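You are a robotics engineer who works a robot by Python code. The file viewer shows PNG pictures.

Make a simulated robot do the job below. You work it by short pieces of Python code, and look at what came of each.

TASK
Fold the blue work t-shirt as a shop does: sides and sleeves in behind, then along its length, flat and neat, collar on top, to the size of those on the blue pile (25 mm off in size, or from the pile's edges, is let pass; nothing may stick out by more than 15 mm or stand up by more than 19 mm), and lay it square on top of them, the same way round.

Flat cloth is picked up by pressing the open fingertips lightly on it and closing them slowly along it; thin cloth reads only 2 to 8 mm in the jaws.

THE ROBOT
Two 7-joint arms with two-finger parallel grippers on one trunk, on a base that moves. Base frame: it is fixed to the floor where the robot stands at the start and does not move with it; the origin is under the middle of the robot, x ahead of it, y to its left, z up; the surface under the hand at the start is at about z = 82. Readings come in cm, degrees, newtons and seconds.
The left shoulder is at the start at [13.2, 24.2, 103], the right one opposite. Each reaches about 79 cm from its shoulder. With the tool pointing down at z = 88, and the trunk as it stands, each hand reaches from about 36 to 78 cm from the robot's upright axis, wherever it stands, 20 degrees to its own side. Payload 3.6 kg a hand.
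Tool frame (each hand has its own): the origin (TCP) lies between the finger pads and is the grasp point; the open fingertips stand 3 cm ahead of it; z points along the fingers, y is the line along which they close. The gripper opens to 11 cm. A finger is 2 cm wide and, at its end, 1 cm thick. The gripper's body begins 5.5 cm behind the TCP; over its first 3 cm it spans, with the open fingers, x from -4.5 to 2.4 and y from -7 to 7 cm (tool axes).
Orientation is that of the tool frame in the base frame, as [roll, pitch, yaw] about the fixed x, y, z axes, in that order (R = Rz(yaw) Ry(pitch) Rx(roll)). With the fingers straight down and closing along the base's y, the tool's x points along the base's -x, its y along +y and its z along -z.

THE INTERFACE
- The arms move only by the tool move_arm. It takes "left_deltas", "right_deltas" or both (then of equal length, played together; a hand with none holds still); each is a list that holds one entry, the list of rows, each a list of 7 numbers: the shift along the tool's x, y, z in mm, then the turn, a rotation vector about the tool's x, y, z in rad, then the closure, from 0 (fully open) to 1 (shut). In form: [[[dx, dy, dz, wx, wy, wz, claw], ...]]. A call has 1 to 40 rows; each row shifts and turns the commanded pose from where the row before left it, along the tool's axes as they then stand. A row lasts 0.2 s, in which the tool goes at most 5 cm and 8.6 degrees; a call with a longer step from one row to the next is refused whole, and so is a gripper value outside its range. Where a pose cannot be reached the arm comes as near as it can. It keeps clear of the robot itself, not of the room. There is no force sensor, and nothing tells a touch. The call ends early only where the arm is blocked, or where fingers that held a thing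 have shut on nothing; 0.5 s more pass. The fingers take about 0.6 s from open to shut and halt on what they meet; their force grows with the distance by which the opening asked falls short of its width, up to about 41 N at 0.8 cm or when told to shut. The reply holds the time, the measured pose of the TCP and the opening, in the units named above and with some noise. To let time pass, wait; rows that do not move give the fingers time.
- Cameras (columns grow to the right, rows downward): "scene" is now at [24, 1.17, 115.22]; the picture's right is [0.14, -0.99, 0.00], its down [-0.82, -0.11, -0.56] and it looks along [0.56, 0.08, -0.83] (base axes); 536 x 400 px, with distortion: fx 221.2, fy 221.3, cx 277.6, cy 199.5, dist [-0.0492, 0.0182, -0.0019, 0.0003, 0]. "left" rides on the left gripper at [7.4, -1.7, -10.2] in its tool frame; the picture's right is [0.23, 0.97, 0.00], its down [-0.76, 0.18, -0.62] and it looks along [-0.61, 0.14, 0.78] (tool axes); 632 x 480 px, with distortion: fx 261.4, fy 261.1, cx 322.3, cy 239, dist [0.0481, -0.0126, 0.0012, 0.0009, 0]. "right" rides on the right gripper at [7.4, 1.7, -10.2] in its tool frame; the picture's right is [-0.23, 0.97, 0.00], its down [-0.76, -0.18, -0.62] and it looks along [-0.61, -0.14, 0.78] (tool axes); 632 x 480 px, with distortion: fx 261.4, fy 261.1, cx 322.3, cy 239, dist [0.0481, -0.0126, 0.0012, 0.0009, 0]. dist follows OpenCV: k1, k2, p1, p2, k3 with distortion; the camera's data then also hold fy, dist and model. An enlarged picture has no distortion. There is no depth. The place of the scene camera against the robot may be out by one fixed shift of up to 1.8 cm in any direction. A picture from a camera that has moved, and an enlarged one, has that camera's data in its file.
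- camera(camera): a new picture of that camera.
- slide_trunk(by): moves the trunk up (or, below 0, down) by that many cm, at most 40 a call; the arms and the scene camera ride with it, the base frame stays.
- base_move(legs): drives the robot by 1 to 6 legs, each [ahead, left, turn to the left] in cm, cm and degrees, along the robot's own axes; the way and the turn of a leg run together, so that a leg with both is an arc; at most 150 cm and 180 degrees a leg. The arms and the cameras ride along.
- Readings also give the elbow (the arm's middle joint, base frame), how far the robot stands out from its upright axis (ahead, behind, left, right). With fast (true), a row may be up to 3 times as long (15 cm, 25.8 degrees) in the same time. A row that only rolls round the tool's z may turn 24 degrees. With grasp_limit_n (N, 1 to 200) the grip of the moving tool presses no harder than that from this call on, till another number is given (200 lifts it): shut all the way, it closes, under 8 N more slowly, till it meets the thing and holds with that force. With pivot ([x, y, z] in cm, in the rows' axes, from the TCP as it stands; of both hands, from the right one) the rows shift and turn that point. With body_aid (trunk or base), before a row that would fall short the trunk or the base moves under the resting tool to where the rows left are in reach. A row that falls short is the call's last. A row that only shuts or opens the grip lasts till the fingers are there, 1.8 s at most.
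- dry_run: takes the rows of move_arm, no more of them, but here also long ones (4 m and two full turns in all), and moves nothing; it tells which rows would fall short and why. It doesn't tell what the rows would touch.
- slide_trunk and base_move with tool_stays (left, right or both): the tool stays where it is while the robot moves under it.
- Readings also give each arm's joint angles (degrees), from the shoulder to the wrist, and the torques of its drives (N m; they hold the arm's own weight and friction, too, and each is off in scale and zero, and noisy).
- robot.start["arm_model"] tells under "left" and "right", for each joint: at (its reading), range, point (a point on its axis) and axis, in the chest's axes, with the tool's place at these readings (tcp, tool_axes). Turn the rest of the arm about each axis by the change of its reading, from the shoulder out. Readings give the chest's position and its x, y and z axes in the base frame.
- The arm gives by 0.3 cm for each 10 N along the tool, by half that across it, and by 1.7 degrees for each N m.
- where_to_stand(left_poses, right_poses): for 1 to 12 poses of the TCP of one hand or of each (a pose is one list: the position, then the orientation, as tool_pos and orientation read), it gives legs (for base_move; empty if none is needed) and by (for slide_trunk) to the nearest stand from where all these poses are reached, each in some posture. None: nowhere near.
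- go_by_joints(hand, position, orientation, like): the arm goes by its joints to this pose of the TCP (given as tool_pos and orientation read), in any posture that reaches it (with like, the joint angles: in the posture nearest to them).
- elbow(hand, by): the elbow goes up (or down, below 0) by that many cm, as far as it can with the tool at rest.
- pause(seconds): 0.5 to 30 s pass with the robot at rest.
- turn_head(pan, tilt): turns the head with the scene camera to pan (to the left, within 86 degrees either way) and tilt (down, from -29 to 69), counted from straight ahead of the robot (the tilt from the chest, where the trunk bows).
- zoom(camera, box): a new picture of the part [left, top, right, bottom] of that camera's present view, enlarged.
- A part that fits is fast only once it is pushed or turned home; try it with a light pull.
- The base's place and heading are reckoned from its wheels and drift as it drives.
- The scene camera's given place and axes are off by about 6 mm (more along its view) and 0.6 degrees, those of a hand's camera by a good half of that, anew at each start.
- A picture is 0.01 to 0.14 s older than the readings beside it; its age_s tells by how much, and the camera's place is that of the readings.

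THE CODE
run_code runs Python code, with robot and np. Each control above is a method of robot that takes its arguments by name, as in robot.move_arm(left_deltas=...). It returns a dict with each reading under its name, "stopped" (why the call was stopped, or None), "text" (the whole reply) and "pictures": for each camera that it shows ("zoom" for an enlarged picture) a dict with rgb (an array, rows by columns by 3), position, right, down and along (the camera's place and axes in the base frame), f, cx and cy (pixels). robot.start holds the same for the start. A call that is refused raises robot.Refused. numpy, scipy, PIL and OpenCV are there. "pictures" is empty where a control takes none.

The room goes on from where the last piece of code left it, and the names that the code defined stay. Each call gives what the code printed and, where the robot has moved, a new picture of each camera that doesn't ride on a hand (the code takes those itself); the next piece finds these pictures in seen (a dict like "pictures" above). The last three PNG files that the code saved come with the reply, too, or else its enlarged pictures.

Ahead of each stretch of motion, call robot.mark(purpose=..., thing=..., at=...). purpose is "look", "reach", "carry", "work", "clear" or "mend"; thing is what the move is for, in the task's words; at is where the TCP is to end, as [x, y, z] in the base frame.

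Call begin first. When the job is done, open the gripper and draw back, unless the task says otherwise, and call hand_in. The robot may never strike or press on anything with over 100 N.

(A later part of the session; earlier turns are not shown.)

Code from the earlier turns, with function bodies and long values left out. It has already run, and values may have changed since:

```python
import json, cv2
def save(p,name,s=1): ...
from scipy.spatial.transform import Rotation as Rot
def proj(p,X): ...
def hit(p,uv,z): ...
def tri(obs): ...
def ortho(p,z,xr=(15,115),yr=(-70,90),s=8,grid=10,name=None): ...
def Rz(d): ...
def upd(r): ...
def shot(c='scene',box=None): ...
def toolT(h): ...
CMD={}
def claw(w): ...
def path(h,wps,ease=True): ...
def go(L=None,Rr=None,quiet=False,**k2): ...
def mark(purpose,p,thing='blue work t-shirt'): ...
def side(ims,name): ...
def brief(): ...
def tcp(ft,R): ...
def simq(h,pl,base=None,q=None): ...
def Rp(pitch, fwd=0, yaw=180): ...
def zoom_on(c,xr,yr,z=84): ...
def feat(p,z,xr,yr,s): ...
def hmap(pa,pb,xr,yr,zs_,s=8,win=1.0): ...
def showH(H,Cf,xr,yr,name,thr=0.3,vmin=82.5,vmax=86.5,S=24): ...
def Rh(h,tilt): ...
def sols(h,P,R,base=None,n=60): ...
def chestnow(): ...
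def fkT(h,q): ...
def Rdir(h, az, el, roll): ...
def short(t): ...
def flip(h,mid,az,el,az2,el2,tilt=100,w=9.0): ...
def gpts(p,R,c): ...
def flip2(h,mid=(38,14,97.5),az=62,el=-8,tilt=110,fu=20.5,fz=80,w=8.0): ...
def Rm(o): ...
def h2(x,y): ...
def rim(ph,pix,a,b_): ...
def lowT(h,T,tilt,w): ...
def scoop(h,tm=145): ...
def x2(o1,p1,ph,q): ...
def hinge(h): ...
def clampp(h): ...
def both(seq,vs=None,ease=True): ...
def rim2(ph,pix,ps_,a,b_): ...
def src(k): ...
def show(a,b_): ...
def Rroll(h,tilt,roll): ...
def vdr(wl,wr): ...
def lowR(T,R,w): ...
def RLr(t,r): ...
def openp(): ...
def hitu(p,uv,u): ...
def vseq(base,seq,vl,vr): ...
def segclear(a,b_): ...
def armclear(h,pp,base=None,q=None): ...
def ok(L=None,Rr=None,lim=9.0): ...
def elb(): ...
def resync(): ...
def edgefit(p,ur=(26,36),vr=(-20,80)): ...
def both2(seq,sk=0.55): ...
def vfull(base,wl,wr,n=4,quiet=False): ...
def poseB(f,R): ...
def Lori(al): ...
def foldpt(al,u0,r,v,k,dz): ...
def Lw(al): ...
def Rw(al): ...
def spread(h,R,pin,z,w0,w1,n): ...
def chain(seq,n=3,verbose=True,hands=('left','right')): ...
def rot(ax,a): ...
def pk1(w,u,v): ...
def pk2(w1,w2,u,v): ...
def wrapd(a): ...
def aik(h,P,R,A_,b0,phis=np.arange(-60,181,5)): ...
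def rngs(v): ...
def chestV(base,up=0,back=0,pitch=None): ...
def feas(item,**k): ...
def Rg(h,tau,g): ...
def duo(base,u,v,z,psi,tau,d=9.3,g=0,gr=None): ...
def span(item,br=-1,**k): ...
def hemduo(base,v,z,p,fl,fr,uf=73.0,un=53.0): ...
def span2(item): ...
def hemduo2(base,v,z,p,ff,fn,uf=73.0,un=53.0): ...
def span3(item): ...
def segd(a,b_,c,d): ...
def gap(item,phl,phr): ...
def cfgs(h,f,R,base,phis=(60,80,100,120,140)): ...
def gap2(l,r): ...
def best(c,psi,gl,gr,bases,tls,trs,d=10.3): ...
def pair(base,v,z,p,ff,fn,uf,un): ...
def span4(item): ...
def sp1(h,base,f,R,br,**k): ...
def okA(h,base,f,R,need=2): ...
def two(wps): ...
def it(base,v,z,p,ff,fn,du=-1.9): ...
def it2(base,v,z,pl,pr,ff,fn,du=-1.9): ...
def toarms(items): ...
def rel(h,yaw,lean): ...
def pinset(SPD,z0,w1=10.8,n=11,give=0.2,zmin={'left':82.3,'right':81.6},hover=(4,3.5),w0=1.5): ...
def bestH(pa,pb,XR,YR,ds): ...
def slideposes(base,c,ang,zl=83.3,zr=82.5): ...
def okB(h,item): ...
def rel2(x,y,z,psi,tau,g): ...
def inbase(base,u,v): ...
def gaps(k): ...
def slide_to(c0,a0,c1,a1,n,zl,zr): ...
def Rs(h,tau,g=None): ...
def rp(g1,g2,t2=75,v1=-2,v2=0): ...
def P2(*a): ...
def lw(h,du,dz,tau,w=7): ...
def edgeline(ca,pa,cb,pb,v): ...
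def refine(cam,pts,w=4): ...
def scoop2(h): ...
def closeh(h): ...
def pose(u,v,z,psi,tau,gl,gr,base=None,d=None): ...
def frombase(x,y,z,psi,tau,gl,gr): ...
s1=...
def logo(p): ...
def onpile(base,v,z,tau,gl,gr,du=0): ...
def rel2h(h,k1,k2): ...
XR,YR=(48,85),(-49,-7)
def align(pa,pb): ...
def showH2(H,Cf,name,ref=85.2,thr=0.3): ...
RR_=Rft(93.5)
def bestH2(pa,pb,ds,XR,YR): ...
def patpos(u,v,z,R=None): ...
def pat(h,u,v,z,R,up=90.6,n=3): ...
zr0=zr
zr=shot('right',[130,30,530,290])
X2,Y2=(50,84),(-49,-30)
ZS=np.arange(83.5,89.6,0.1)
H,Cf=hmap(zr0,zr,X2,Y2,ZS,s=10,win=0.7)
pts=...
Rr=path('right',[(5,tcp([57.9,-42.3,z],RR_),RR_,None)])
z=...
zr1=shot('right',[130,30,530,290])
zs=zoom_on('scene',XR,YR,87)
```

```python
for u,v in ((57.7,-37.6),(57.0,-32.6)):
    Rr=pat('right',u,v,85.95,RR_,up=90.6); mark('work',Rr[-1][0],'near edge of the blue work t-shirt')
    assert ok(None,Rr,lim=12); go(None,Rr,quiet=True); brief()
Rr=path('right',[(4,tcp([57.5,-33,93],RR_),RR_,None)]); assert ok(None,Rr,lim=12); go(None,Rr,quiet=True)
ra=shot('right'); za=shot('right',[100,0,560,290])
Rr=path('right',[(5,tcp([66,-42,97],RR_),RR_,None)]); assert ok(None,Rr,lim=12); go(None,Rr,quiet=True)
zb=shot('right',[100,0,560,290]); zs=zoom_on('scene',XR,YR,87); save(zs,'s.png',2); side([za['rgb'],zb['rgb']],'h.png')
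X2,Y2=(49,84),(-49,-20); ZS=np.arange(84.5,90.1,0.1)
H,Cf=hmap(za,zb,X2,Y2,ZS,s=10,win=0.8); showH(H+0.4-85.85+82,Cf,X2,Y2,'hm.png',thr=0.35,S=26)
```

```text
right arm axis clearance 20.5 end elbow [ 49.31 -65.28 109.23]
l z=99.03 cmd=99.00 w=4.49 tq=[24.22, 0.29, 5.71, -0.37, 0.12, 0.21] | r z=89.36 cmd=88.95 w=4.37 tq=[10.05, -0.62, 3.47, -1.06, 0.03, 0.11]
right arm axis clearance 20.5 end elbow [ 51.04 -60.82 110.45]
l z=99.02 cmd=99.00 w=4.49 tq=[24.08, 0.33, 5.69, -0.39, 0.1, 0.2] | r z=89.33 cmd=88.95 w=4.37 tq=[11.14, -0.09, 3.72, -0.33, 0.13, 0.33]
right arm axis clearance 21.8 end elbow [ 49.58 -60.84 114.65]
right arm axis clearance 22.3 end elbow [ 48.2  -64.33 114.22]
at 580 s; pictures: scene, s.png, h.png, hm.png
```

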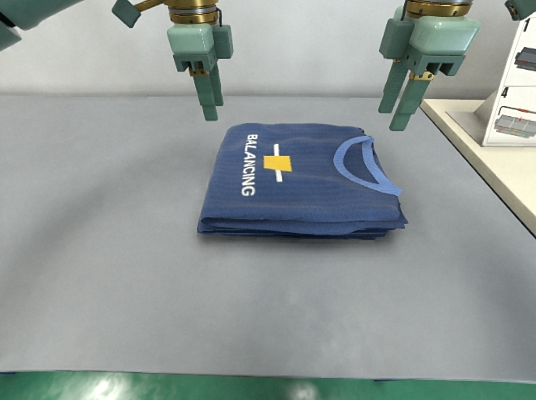

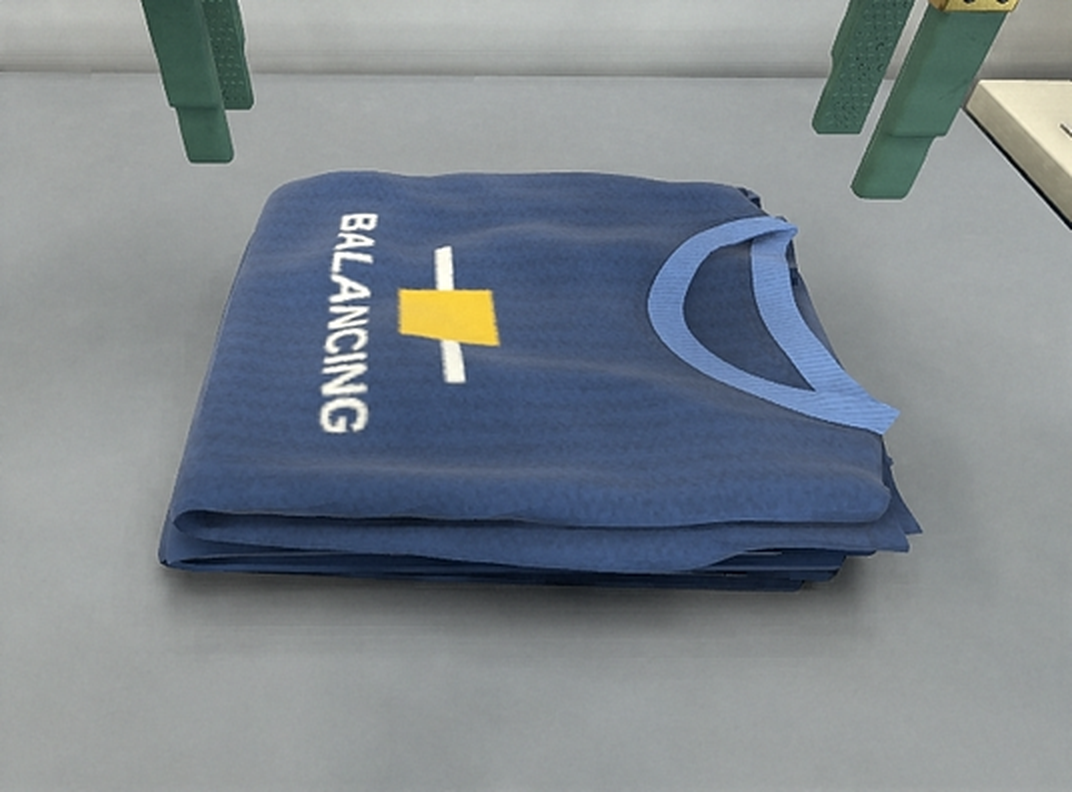

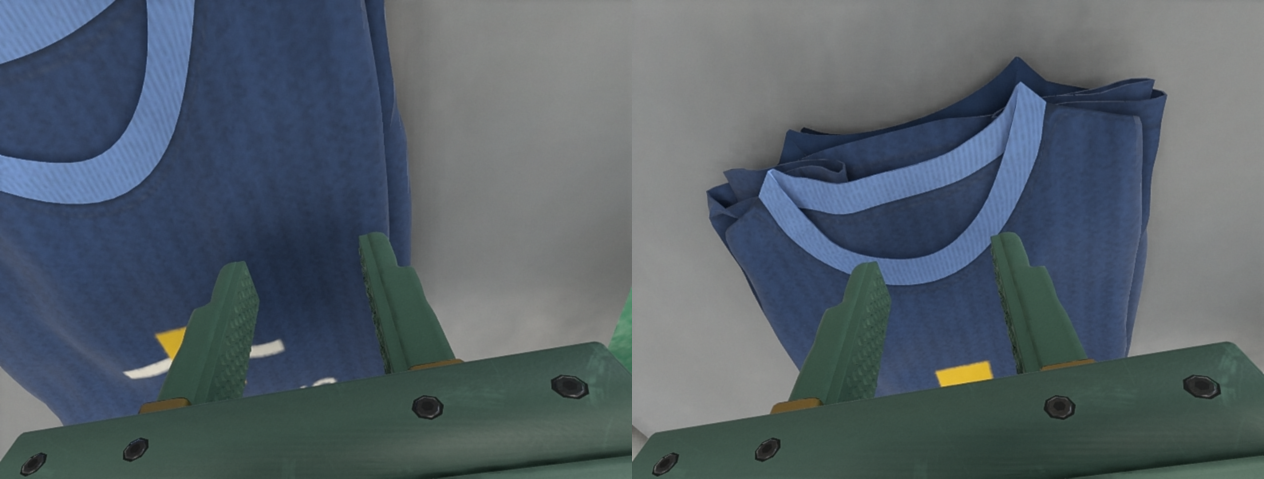

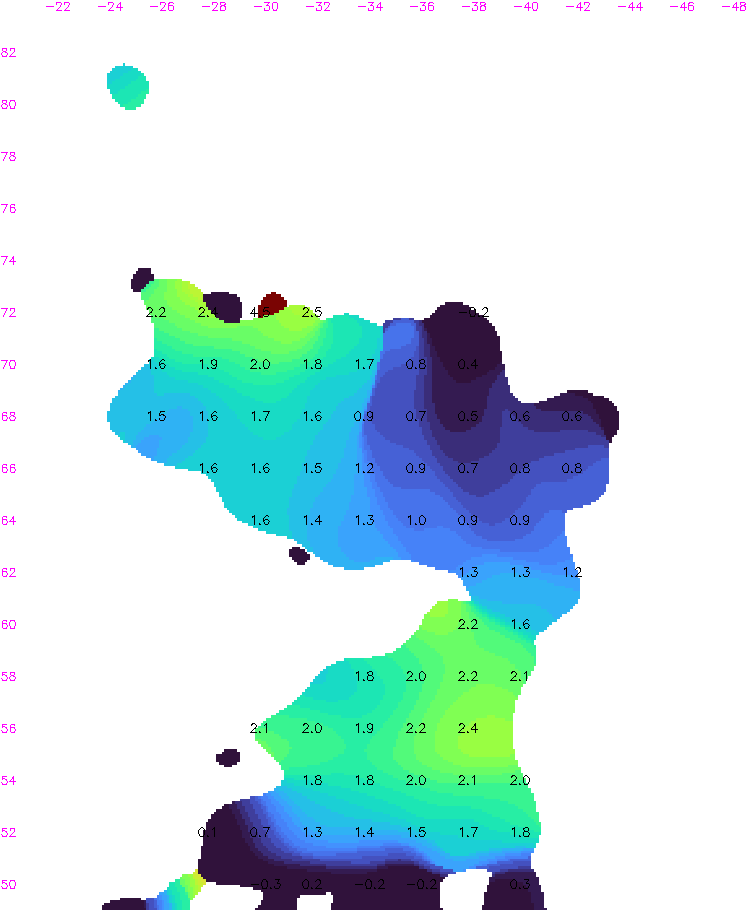

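```python
zs=shot('scene',[320,115,420,245]); zr=shot('right',[130,20,530,250]); save(zs,'s.png',2); save(zr,'r.png',2)
side([ortho(zr,86.3,xr=(49,84),yr=(-49,-24),s=24,grid=1),ortho(zr,87.4,xr=(49,84),yr=(-49,-24),s=24,grid=1)],'o0.png'); print(zr['position'])
```

```text
[ 64.64 -49.45 110.26]
at 580 s; pictures: s.png, r.png, o0.png
```

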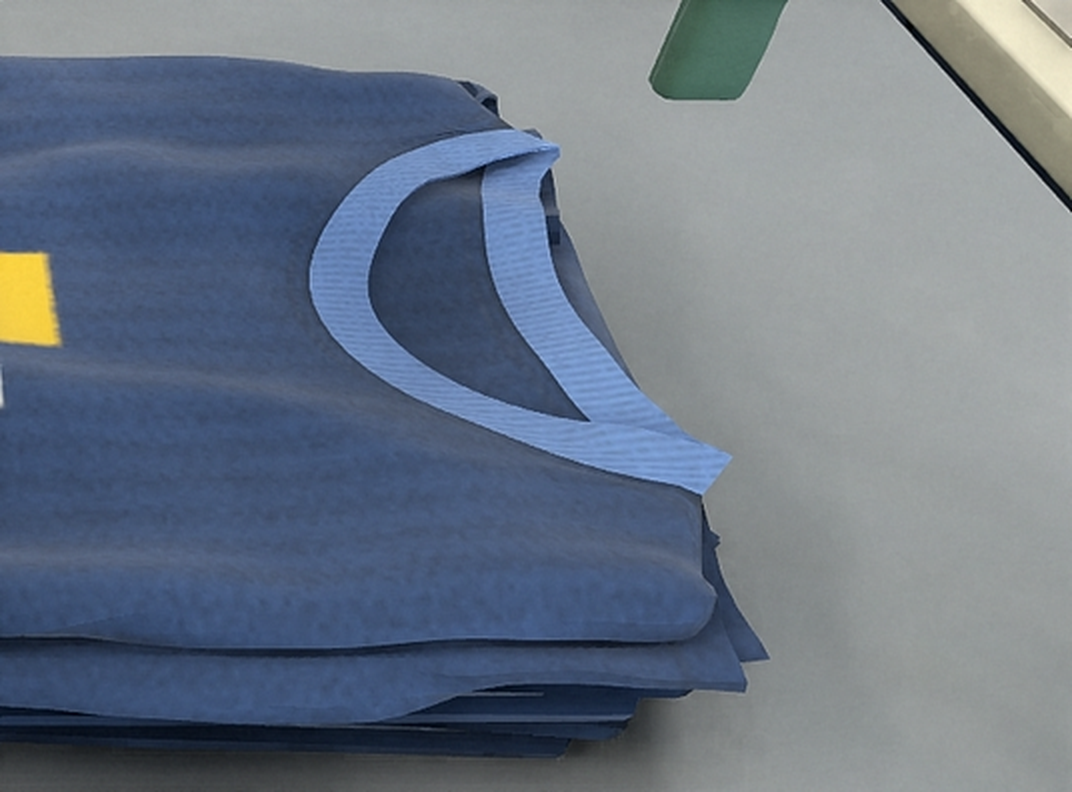

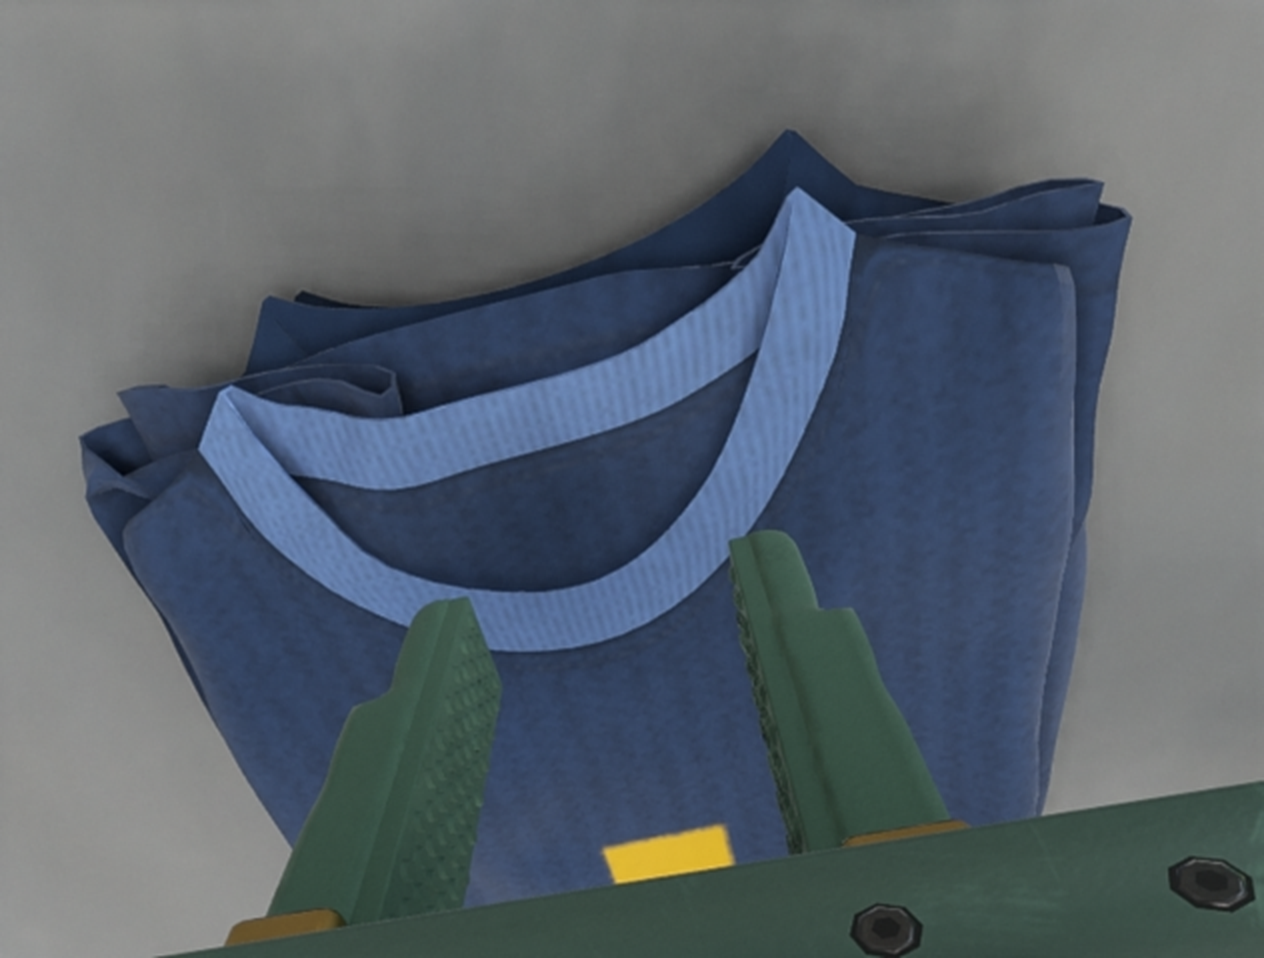

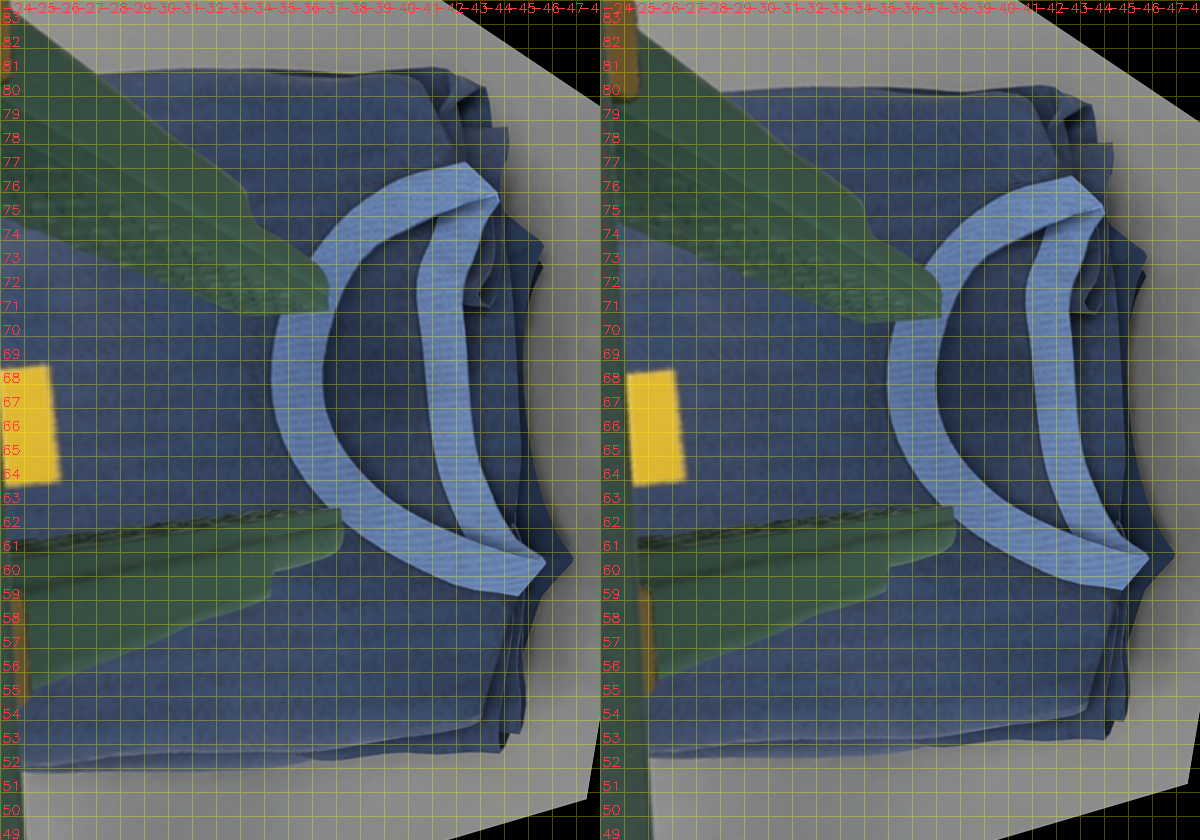

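```python
def ab(X,yaw=4.0):
    c,s_=np.cos(np.radians(yaw)),np.sin(np.radians(yaw)); du,dv=X[0]-66.5,X[1]+28; return np.array([du*s_-dv*c,du*c+dv*s_])
pts={'near tip':((732,457),(797,187)),'near rib corner':((703,494),(856,233)),'far tip':((560,149),(232,385)),'far rib corner':((515,130),(199,448)),'near shoulder':((717,596),(1062,266)),'near hem outer':((747,686),(1131,217)),'near hem inner':((769,659),(1103,183)),'far flap corner':((536,131),(119,393)),'far hem corner':((496,98),(80,438)),'far shoulder':((455,82),(125,530))}
PT={}
for k,(a,b) in pts.items():
    X,e=tri([(zs,P2(*a)/2),(zr,P2(*b)/2)]); PT[k]=X; print('%-16s'%k,np.round(X,2),'along/across',np.round(ab(X),2),np.round(e,0).tolist())
print('pile tips',[np.round(ab(hit(zr,P2(*p)/2,83.8)),2) for p in ((790,129),(268,297))])
for nm,p,z in (('top near edge',(1075,450),87.3),('top near edge',(1050,650),87.3),('top near edge',(1038,800),87.3),('hem near edge',(1094,470),86.3),('hem near edge',(1085,580),85.8),('hem near edge',(1050,780),85.8)):
    print(nm,np.round(ab(hit(zr,P2(*p)/2,z)),2))
for nm,p,z in (('scene top near',(330,650),87.3),('scene hem near',(330,722),85.8),('scene hem near',(330,722),85.3),('scene hem near',(500,686),86.3)): print(nm,np.round(ab(hit(zs,P2(*p)/2,z)),2))
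```

```text
near tip         [ 60.74 -46.66  86.94] along/across [18.21 -7.05] [[3.0, 2.0], [-2.0, 4.0]]
near rib corner  [ 59.34 -45.48  86.75] along/across [16.94 -8.36] [[3.0, 2.0], [-2.0, 4.0]]
far tip          [ 75.19 -44.78  87.74] along/across [17.35  7.5 ] [[4.0, 4.0], [-3.0, 7.0]]
far rib corner   [ 76.79 -43.48  87.52] along/across [16.16  9.18] [[2.0, 3.0], [-2.0, 5.0]]
near shoulder    [ 54.8  -44.15  87.66] along/across [ 15.29 -12.8 ] [[4.0, 2.0], [-3.0, 5.0]]
near hem outer   [ 52.82 -44.72  86.52] along/across [ 15.73 -14.81] [[3.0, 1.0], [-3.0, 3.0]]
near hem inner   [ 53.66 -45.54  86.6 ] along/across [ 16.6  -14.03] [[4.0, 2.0], [-3.0, 4.0]]
far flap corner  [ 78.76 -44.98  86.38] along/across [17.8  11.04] [[2.0, 2.0], [-1.0, 3.0]]
far hem corner   [ 80.58 -43.91  86.48] along/across [16.85 12.93] [[3.0, 4.0], [-3.0, 7.0]]
far shoulder     [ 79.83 -41.73  87.65] along/across [14.63 12.34] [[2.0, 3.0], [-2.0, 4.0]]
pile tips [array([19.23, -7.64]), array([18.86,  6.9 ])]
top near edge [ 10.72 -13.84]
top near edge [  4.3  -13.71]
top near edge [ -2.26 -13.83]
hem near edge [  9.54 -14.88]
hem near edge [  5.64 -15.25]
hem near edge [ -2.84 -14.88]
scene top near [  4.79 -14.11]
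scene hem near [  4.88 -15.3 ]
scene hem near [  5.04 -14.98]
scene hem near [  9.33 -14.55]
at 580 s; pictures: none, as the robot has not moved
```

```python
def fromab(a,b,z,yaw=4.0):
    c,s_=np.cos(np.radians(yaw)),np.sin(np.radians(yaw)); return np.array([66.5+a*s_+b*c,-28-a*c+b*s_,z])
RC=Rz(4)@Rp(-67,0,0)
Rmid=Rz(45)@Rp(0,0,0); Rmid=Rot.from_rotvec([np.radians(30),0,0]).as_matrix()@Rmid
Rr=path('right',[(8,tcp([72,-48,95],Rmid),Rmid,claw(3.5)),(9,*lowR(fromab(20.3,8.2,87.4),RC,3.5))])
G_=np.vstack([gpts(*a) for a in Rr]); print('lowest',G_[G_[:,2].argmin()],'rightmost',G_[G_[:,1].argmin()])
o=simq('right',Rr); print([np.round(k[2]) for k in o[::4]],np.round(o[-1][0]),np.round(o[-1][3]))
s=shot(); print('sign foot',hit(s,P2(482,145),85),'next table corner',hit(s,P2(421,99),85),hit(s,P2(535,240),85))
print(ok(None,Rr,lim=12))
```

```text
lowest [ 81.27 -57.22  85.89] rightmost [ 75.65 -63.84  92.3 ]
[array([ 48., -65., 114.]), array([ 47., -69., 111.]), array([ 46., -70., 109.]), array([ 48., -68., 101.]), array([ 49., -66.,  95.])] [  88.   37.  -47.   45.  163. -115.   45.] [ 77. -67.  98.]
sign foot [ 79.59 -72.34  85.  ] next table corner [104.24 -66.84  85.  ] [ 52.83 -65.94  85.  ]
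right arm axis clearance 13.3 end elbow [ 48.62 -66.18  95.28]
True
at 580 s; pictures: scene
```

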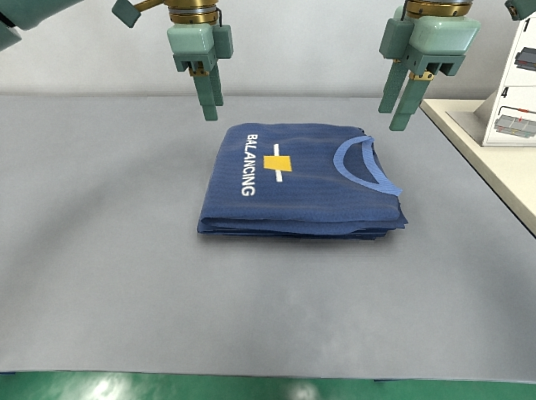

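```python
def moved(p,b0,b1):
    Q=Rz(b1[2]-b0[2]); q=dict(p); q['position']=np.array([b1[0],b1[1],0])+Q@(p['position']-np.array([b0[0],b0[1],0]))
    for k in ('right','down','along'): q[k]=Q@p[k]
    return q
sa=moved(s1,(-30.73,36.83,15.0),(7.66,-6.18,-20.0))
print('check logo of pile',hit(sa,P2(265,156),85.3))
print('sign foot',tri([(sa,P2(398.5,95)),(s,P2(482,145))]))
print('next table far corner',tri([(sa,P2(341,67.5)),(s,P2(423,99))]))
z1=shot('scene',[400,20,536,270]); save(z1,'s.png',2)
for z in (80,82,84): print(z,hit(s,P2(482,145),z),hit(sa,P2(398.5,95),z))
```

```text
check logo of pile [ 65.29 -24.69  85.3 ]
sign foot (array([ 85.06, -77.77,  81.47]), [array([-0. , -0.2]), array([-0. ,  0.2])])
next table far corner (array([113.78, -73.01,  80.94]), [array([-0. , -0.3]), array([-0.1,  0.4])])
80 [ 87.51 -80.14  80.  ] [ 87.35 -80.48  80.  ]
82 [ 84.34 -77.02  82.  ] [ 84.08 -76.68  82.  ]
84 [ 81.17 -73.9   84.  ] [ 80.8  -72.87  84.  ]
at 580 s; pictures: s.png
```

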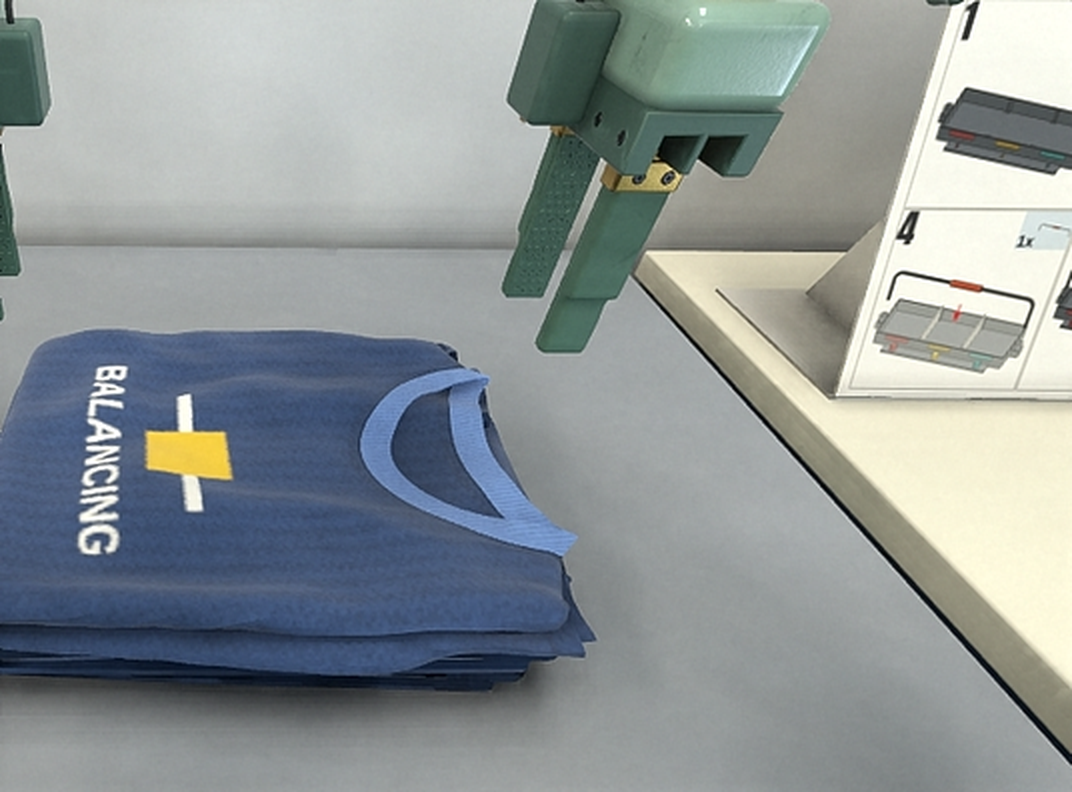

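```python
RC=Rz(4)@Rp(-68,10,0)
Rr=path('right',[(8,tcp([72,-48,95],Rmid),Rmid,claw(3.5)),(9,*lowR(fromab(19.8,8.3,87.3),RC,3.5))])
G_=np.vstack([gpts(*a) for a in Rr]); print('lowest',G_[G_[:,2].argmin()])
o=simq('right',Rr); print(np.round(o[-1][0]),np.round(o[-1][3]))
mark('reach',Rr[-1][0],'collar of the blue work t-shirt')
if ok(None,Rr,lim=12):
    go(None,Rr,quiet=True); brief(); elb()
    rr=shot('right'); zr=shot('right',[220,60,440,270]); side([rr['rgb'],zr['rgb']],'h.png'); zs=shot('scene',[330,105,430,185]); save(zs,'s.png',2)
```

```text
lowest [ 72.98 -56.76  85.41]
[ 87.  49. -62.  64. 163. -86.  33.] [ 74. -67.  97.]
right arm axis clearance 13.8 end elbow [ 45.11 -71.14  95.85]
l z=98.96 cmd=99.00 w=4.49 tq=[24.56, 0.36, 5.71, -0.27, 0.08, 0.21] | r z=90.03 cmd=90.03 w=3.46 tq=[14.83, 3.7, 6.36, 2.9, 1.04, 0.55]
elbows [ 48.47   6.21 110.7 ] [ 45.   -70.84  94.9 ] [122.9, 17.5, -85.1, 65.8, 146.2, -130.3, 7.1] [83.9, 48.4, -55.6, 64.4, 159.6, -87.5, 35.6]
Traceback (most recent call last):
  File "code257", line 8, in <module>
    rr=shot('right'); zr=shot('right',[220,60,440,270]); side([rr['rgb'],zr['rgb']],'h.png'); zs=shot('scene',[330,105,430,185]); save(zs,'s.png',2)
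                                                         ~~~~^^^^^^^^^^^^^^^^^^^^^^^^^^^^^^^
  File "code13", line 2, in side
    def side(ims,name): Image.fromarray(np.hstack(ims)).save(name)
                                        ~~~~~~~~~^^^^^
ValueError: all the input array dimensions except for the concatenation axis must match exactly, but along dimension 0, the array at index 0 has size 480 and the array at index 1 has size 479
at 585 s; pictures: scene, 1271_zoom.png
```

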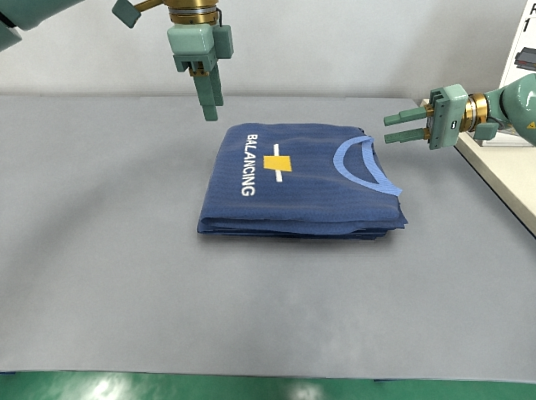

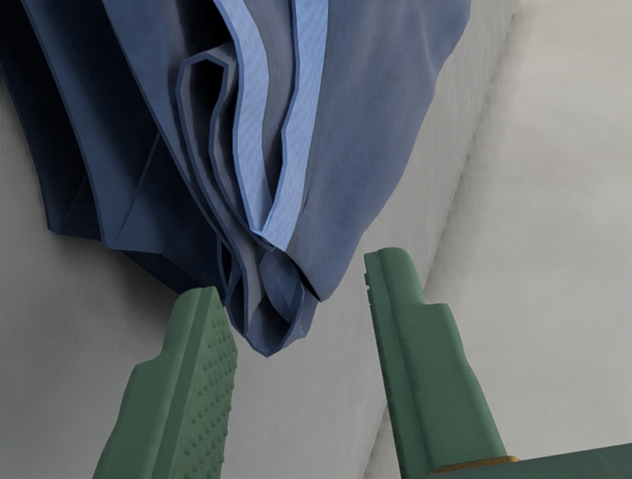

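```python
zs=shot('scene',[340,105,420,165]); save(zs,'s.png',2)
zq=shot('right',[270,110,390,230]); save(zq,'r.png',2)
def vline(cam,px,X):
    # point on the pixel's ray nearest to the vertical line through X
    o=cam['position']; d=hit(cam,P2(*px),86.)-o; t=((X[:2]-o[:2])@d[:2])/(d[:2]@d[:2]); return o+t*d
for k,px in (('far tip',(258,236)),('far rib corner',(285,251)),('far shoulder',(324,301)),('far flap corner',(236,325))):
    X=vline(zr,px,PT[k]); print(k,np.round(X,2),np.round(ab(X),2),np.round(PT[k],2))
for b in (7.3,8.3,9.3):
    print(b,[np.round(proj(zq,fromab(a,b,z)[None])[0]*2).tolist() for a,z in ((17.5,87.3),(17.5,86.8),(17.5,86.3),(16,86.8))])
print(zr['position'])
```

```text
far tip [ 75.1  -44.73  87.53] [17.29  7.41] [ 75.19 -44.78  87.74]
far rib corner [ 76.49 -43.28  87.43] [15.94  8.9 ] [ 76.79 -43.48  87.52]
far shoulder [ 79.61 -41.56  87.53] [14.44 12.13] [ 79.83 -41.73  87.65]
far flap corner [ 78.34 -44.62  85.84] [17.4  10.65] [ 78.76 -44.98  86.38]
7.3 [[386.0, 438.0], [328.0, 437.0], [271.0, 436.0], [401.0, 323.0]]
8.3 [[422.0, 545.0], [366.0, 543.0], [311.0, 541.0], [434.0, 429.0]]
9.3 [[456.0, 643.0], [401.0, 640.0], [348.0, 637.0], [465.0, 526.0]]
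[ 67.26 -57.3   94.99]
at 585 s; pictures: s.png, r.png
```

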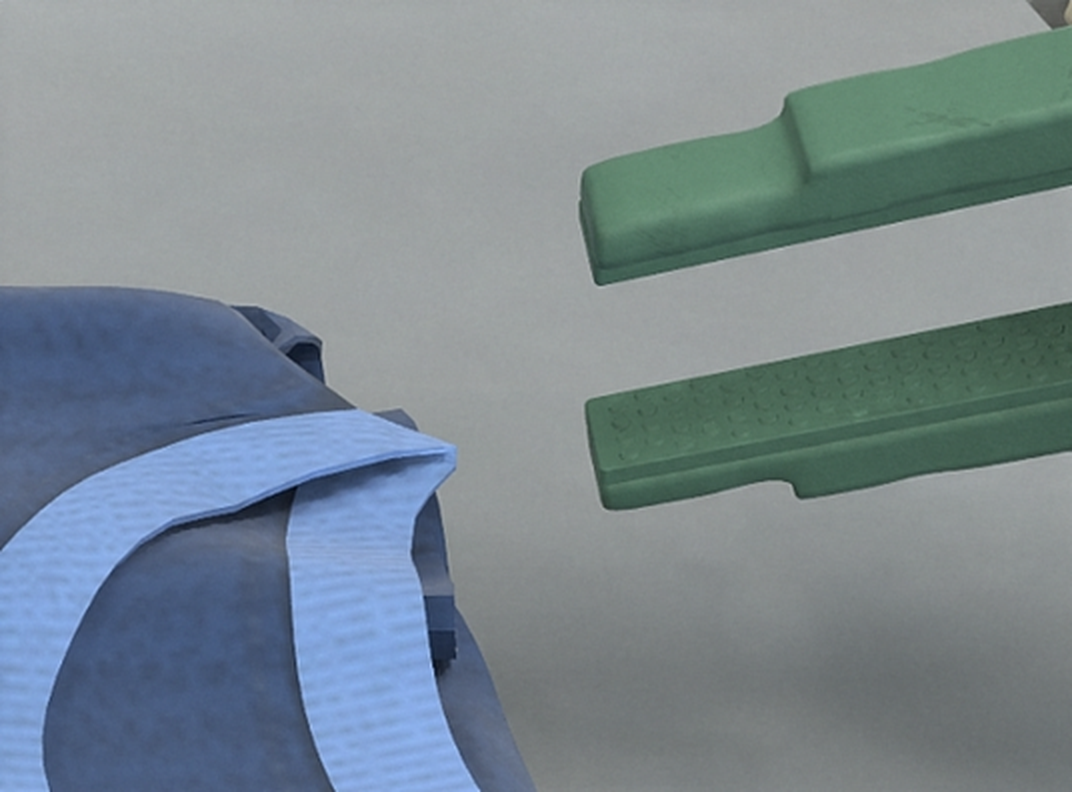

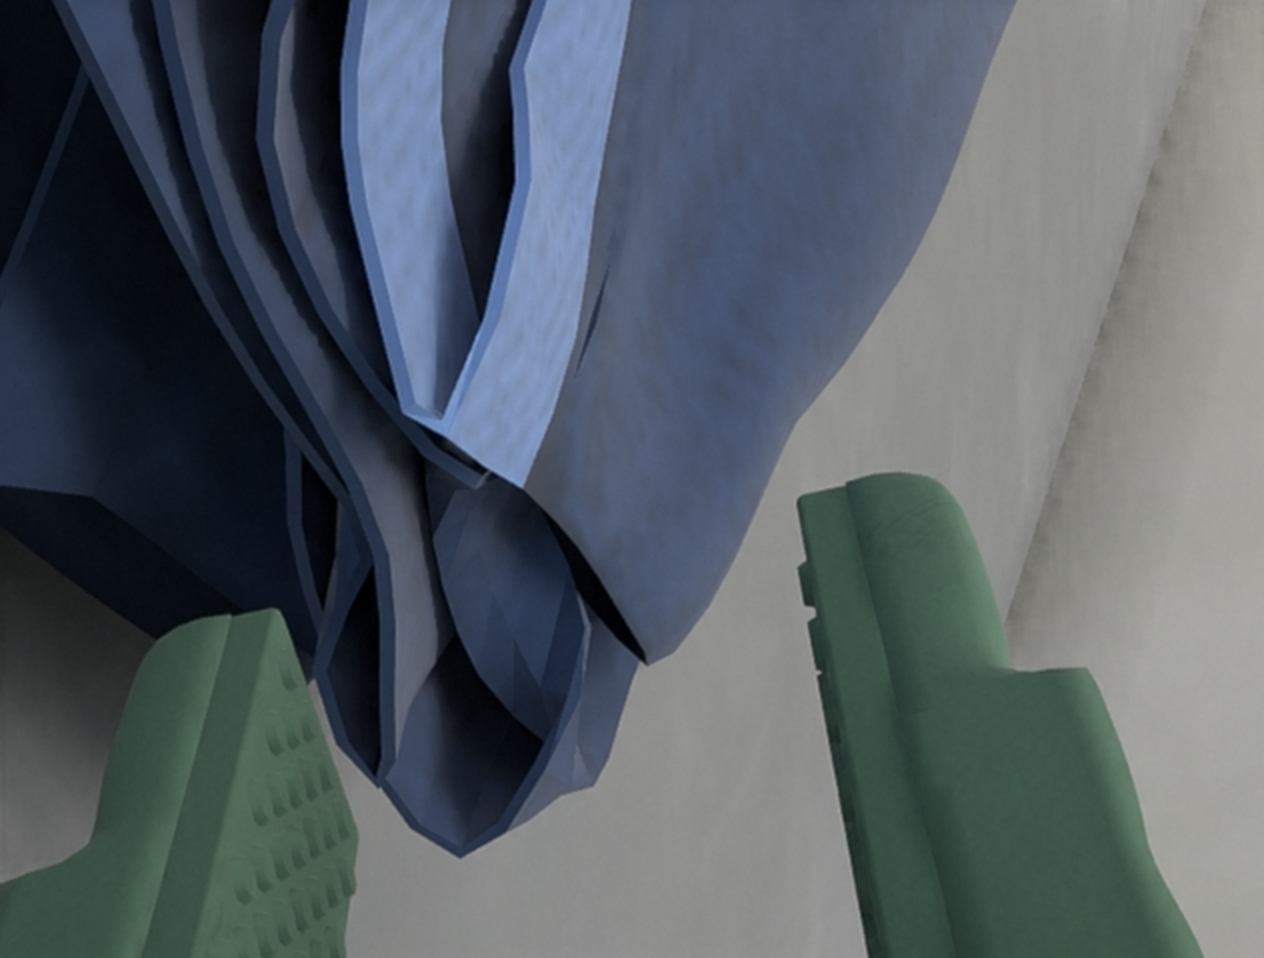

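```python
def lc(a,b,z,w=3.0): return lowR(fromab(a,b,z),RC,w)
Rr=path('right',[(4,*lc(17.6,7.7,87.05)),(2,*lc(16.85,7.7,87.1)),(2,*lc(16.6,7.7,87.75)),(3,*lc(15.5,7.7,88.05))])
mark('reach',Rr[-1][0],'collar of the blue work t-shirt')
assert ok(None,Rr,lim=11); go(None,Rr,quiet=True); brief()
zq=shot('right',[250,90,410,250]); save(zq,'r.png',2); zs=shot('scene',[340,105,420,165]); save(zs,'s.png',2)
```

```text
right arm axis clearance 12.3 end elbow [ 45.15 -70.64  94.57]
l z=98.97 cmd=99.00 w=4.49 tq=[24.4, 0.34, 5.77, -0.23, 0.08, 0.21] | r z=90.54 cmd=90.55 w=3.17 tq=[15.21, 4.32, 5.77, 3.51, 0.94, 0.6]
at 588 s; pictures: scene, r.png, s.png
```

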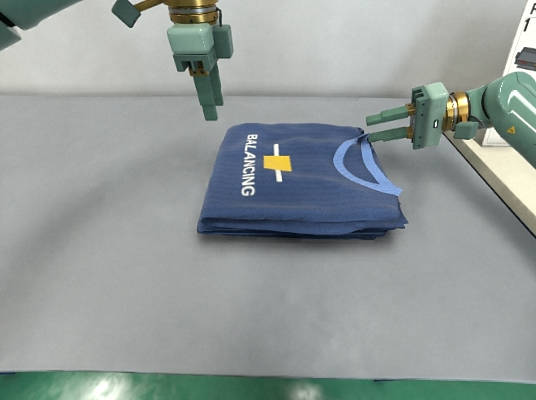

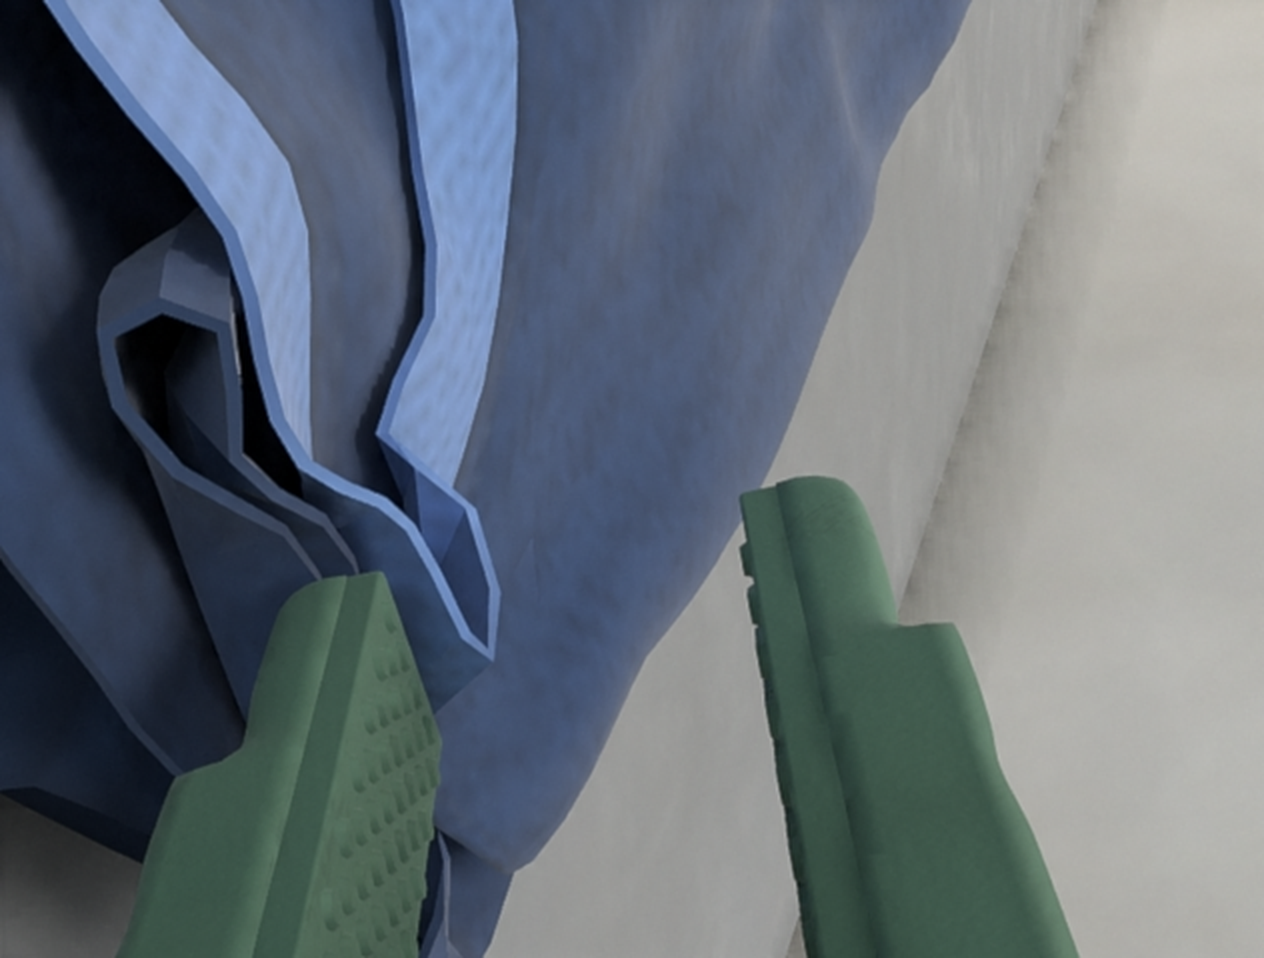

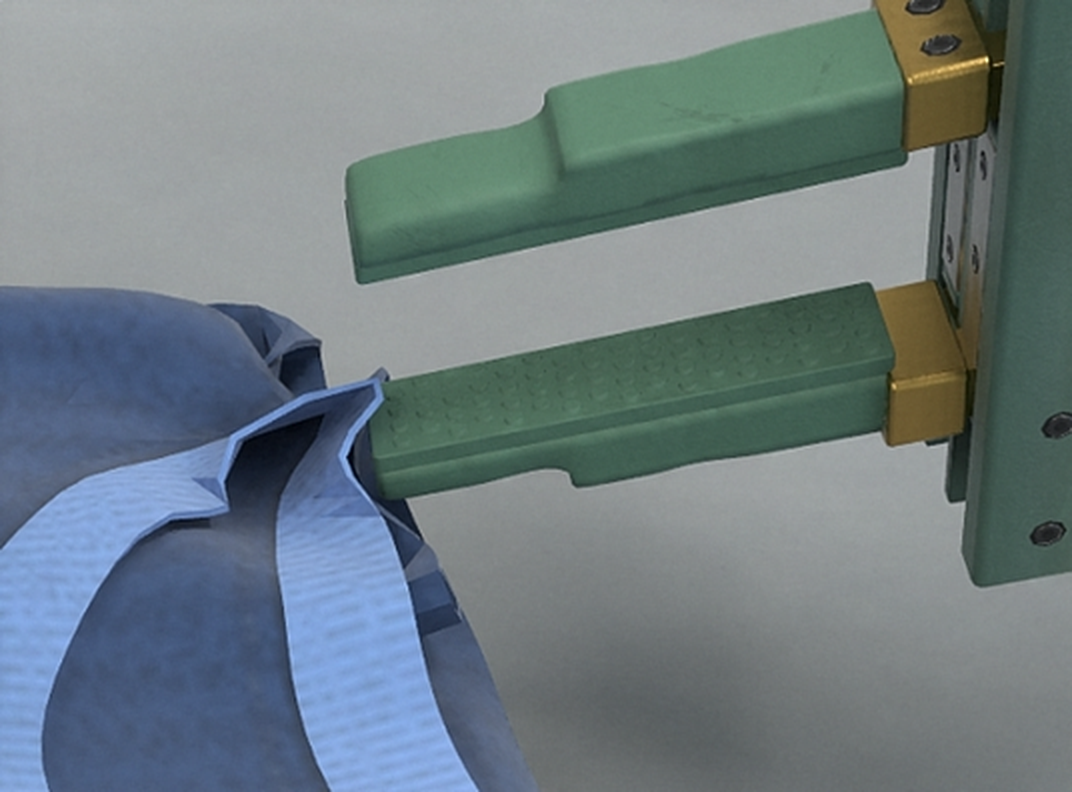

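```python
Rr=path('right',[(2,*lc(16.5,7.7,87.7)),(2,*lc(18.2,7.7,87.5))])
mark('mend',Rr[-1][0],'collar of the blue work t-shirt')
assert ok(None,Rr,lim=11); go(None,Rr,quiet=True); brief()
zq=shot('right',[250,90,410,250]); save(zq,'r.png',2); zs=shot('scene',[340,105,420,165]); save(zs,'s.png',2)
```

```text
right arm axis clearance 10.6 end elbow [ 44.77 -70.3   92.83]
  TOO NEAR [10.6 10.7 10.7 10.8]
Traceback (most recent call last):
  File "code260", line 3, in <module>
    assert ok(None,Rr,lim=11); go(None,Rr,quiet=True); brief()
           ~~^^^^^^^^^^^^^^^^
AssertionError
at 588 s; pictures: scene
```

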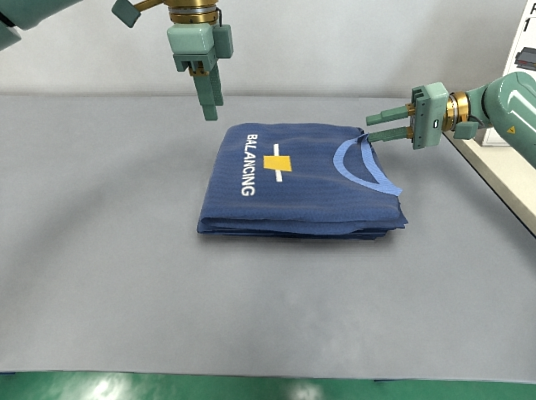

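```python
elb(); A_,b0=chestnow()
for nm,R in (('now',RC),('lean20',Rz(4)@Rp(-68,20,0)),('tau50',Rz(4)@Rp(-50,10,0)),('tau35',Rz(4)@Rp(-35,10,0))):
    o=[x for x in aik('right',lowR(fromab(16.5,7.7,87.7),R,3)[0],R,A_,b0,np.arange(20,151,10)) if x[1][5]<0]
    print(nm,' '.join('%d:z%d(j5 %d,j6 %d)'%(x[0],x[2][2],x[1][4],x[1][5]) for x in o))
```

```text
elbows [ 48.48   6.21 110.59] [ 45.04 -69.88  92.7 ] [123.0, 17.5, -85.2, 65.8, 146.3, -130.4, 7.1] [78.3, 45.4, -46.3, 72.6, 149.1, -83.8, 42.9]
now 20:z85(j5 130,j6 -117) 30:z86(j5 133,j6 -108) 40:z88(j5 138,j6 -100) 50:z90(j5 143,j6 -93) 60:z92(j5 149,j6 -86) 70:z94(j5 156,j6 -80) 120:z107(j5 -152,j6 -68) 120:z107(j5 -152,j6 -68) 130:z109(j5 -140,j6 -70) 130:z109(j5 -140,j6 -70) 140:z111(j5 -128,j6 -73)
lean20 20:z82(j5 119,j6 -104) 30:z84(j5 122,j6 -95) 40:z86(j5 126,j6 -86) 50:z88(j5 131,j6 -78) 60:z90(j5 137,j6 -70) 70:z93(j5 144,j6 -63) 80:z96(j5 153,j6 -57) 120:z108(j5 -152,j6 -49) 120:z108(j5 -152,j6 -49) 130:z110(j5 -137,j6 -52) 140:z113(j5 -123,j6 -57)
tau50 20:z87(j5 122,j6 -129) 30:z88(j5 124,j6 -119) 40:z90(j5 126,j6 -110) 50:z92(j5 130,j6 -101) 60:z94(j5 134,j6 -93) 70:z97(j5 140,j6 -85) 80:z99(j5 146,j6 -78) 90:z102(j5 153,j6 -72)
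tau35 20:z88(j5 118,j6 -143) 30:z90(j5 119,j6 -132) 40:z91(j5 120,j6 -121) 50:z93(j5 122,j6 -112) 60:z96(j5 125,j6 -102) 70:z98(j5 129,j6 -94) 80:z101(j5 134,j6 -86) 90:z104(j5 140,j6 -78) 100:z107(j5 147,j6 -71) 100:z107(j5 147,j6 -71) 110:z110(j5 155,j6 -65) 110:z110(j5 155,j6 -65)
at 588 s; pictures: none, as the robot has not moved
```

```python
r=upd(robot.elbow(hand='right',by=3)); print(r['stopped']); elb()
RC=Rz(4)@Rp(-58,10,0)
Rr=path('right',[(2,*lowR(fromab(16.5,7.7,87.8),Rz(4)@Rp(-64,10,0),3)),(3,*lc(18.2,7.7,87.6))])
assert ok(None,Rr,lim=11); go(None,Rr,quiet=True); brief(); elb()
zq=shot('right',[250,90,410,250]); save(zq,'r.png',2); zs=shot('scene',[340,105,420,165]); save(zs,'s.png',2)
```

```text
None
elbows [ 48.47   6.21 110.7 ] [ 45.   -70.93  95.1 ] [122.8, 17.5, -85.1, 65.8, 146.1, -130.3, 7.0] [84.6, 48.7, -59.1, 72.3, 156.2, -78.2, 36.5]
right arm axis clearance 13.5 end elbow [ 45.2  -71.34  97.08]
l z=98.96 cmd=99.00 w=4.49 tq=[24.55, 0.34, 5.75, -0.21, 0.1, 0.19] | r z=90.42 cmd=90.44 w=3.17 tq=[14.84, 3.53, 6.8, 2.05, 0.88, 0.67]
elbows [ 48.47   6.21 110.7 ] [ 45.12 -71.23  96.6 ] [122.7, 17.5, -85.1, 65.8, 146.0, -130.2, 6.9] [88.3, 49.6, -60.2, 72.2, 149.2, -83.8, 42.1]
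at 590 s; pictures: scene, r.png, s.png
```

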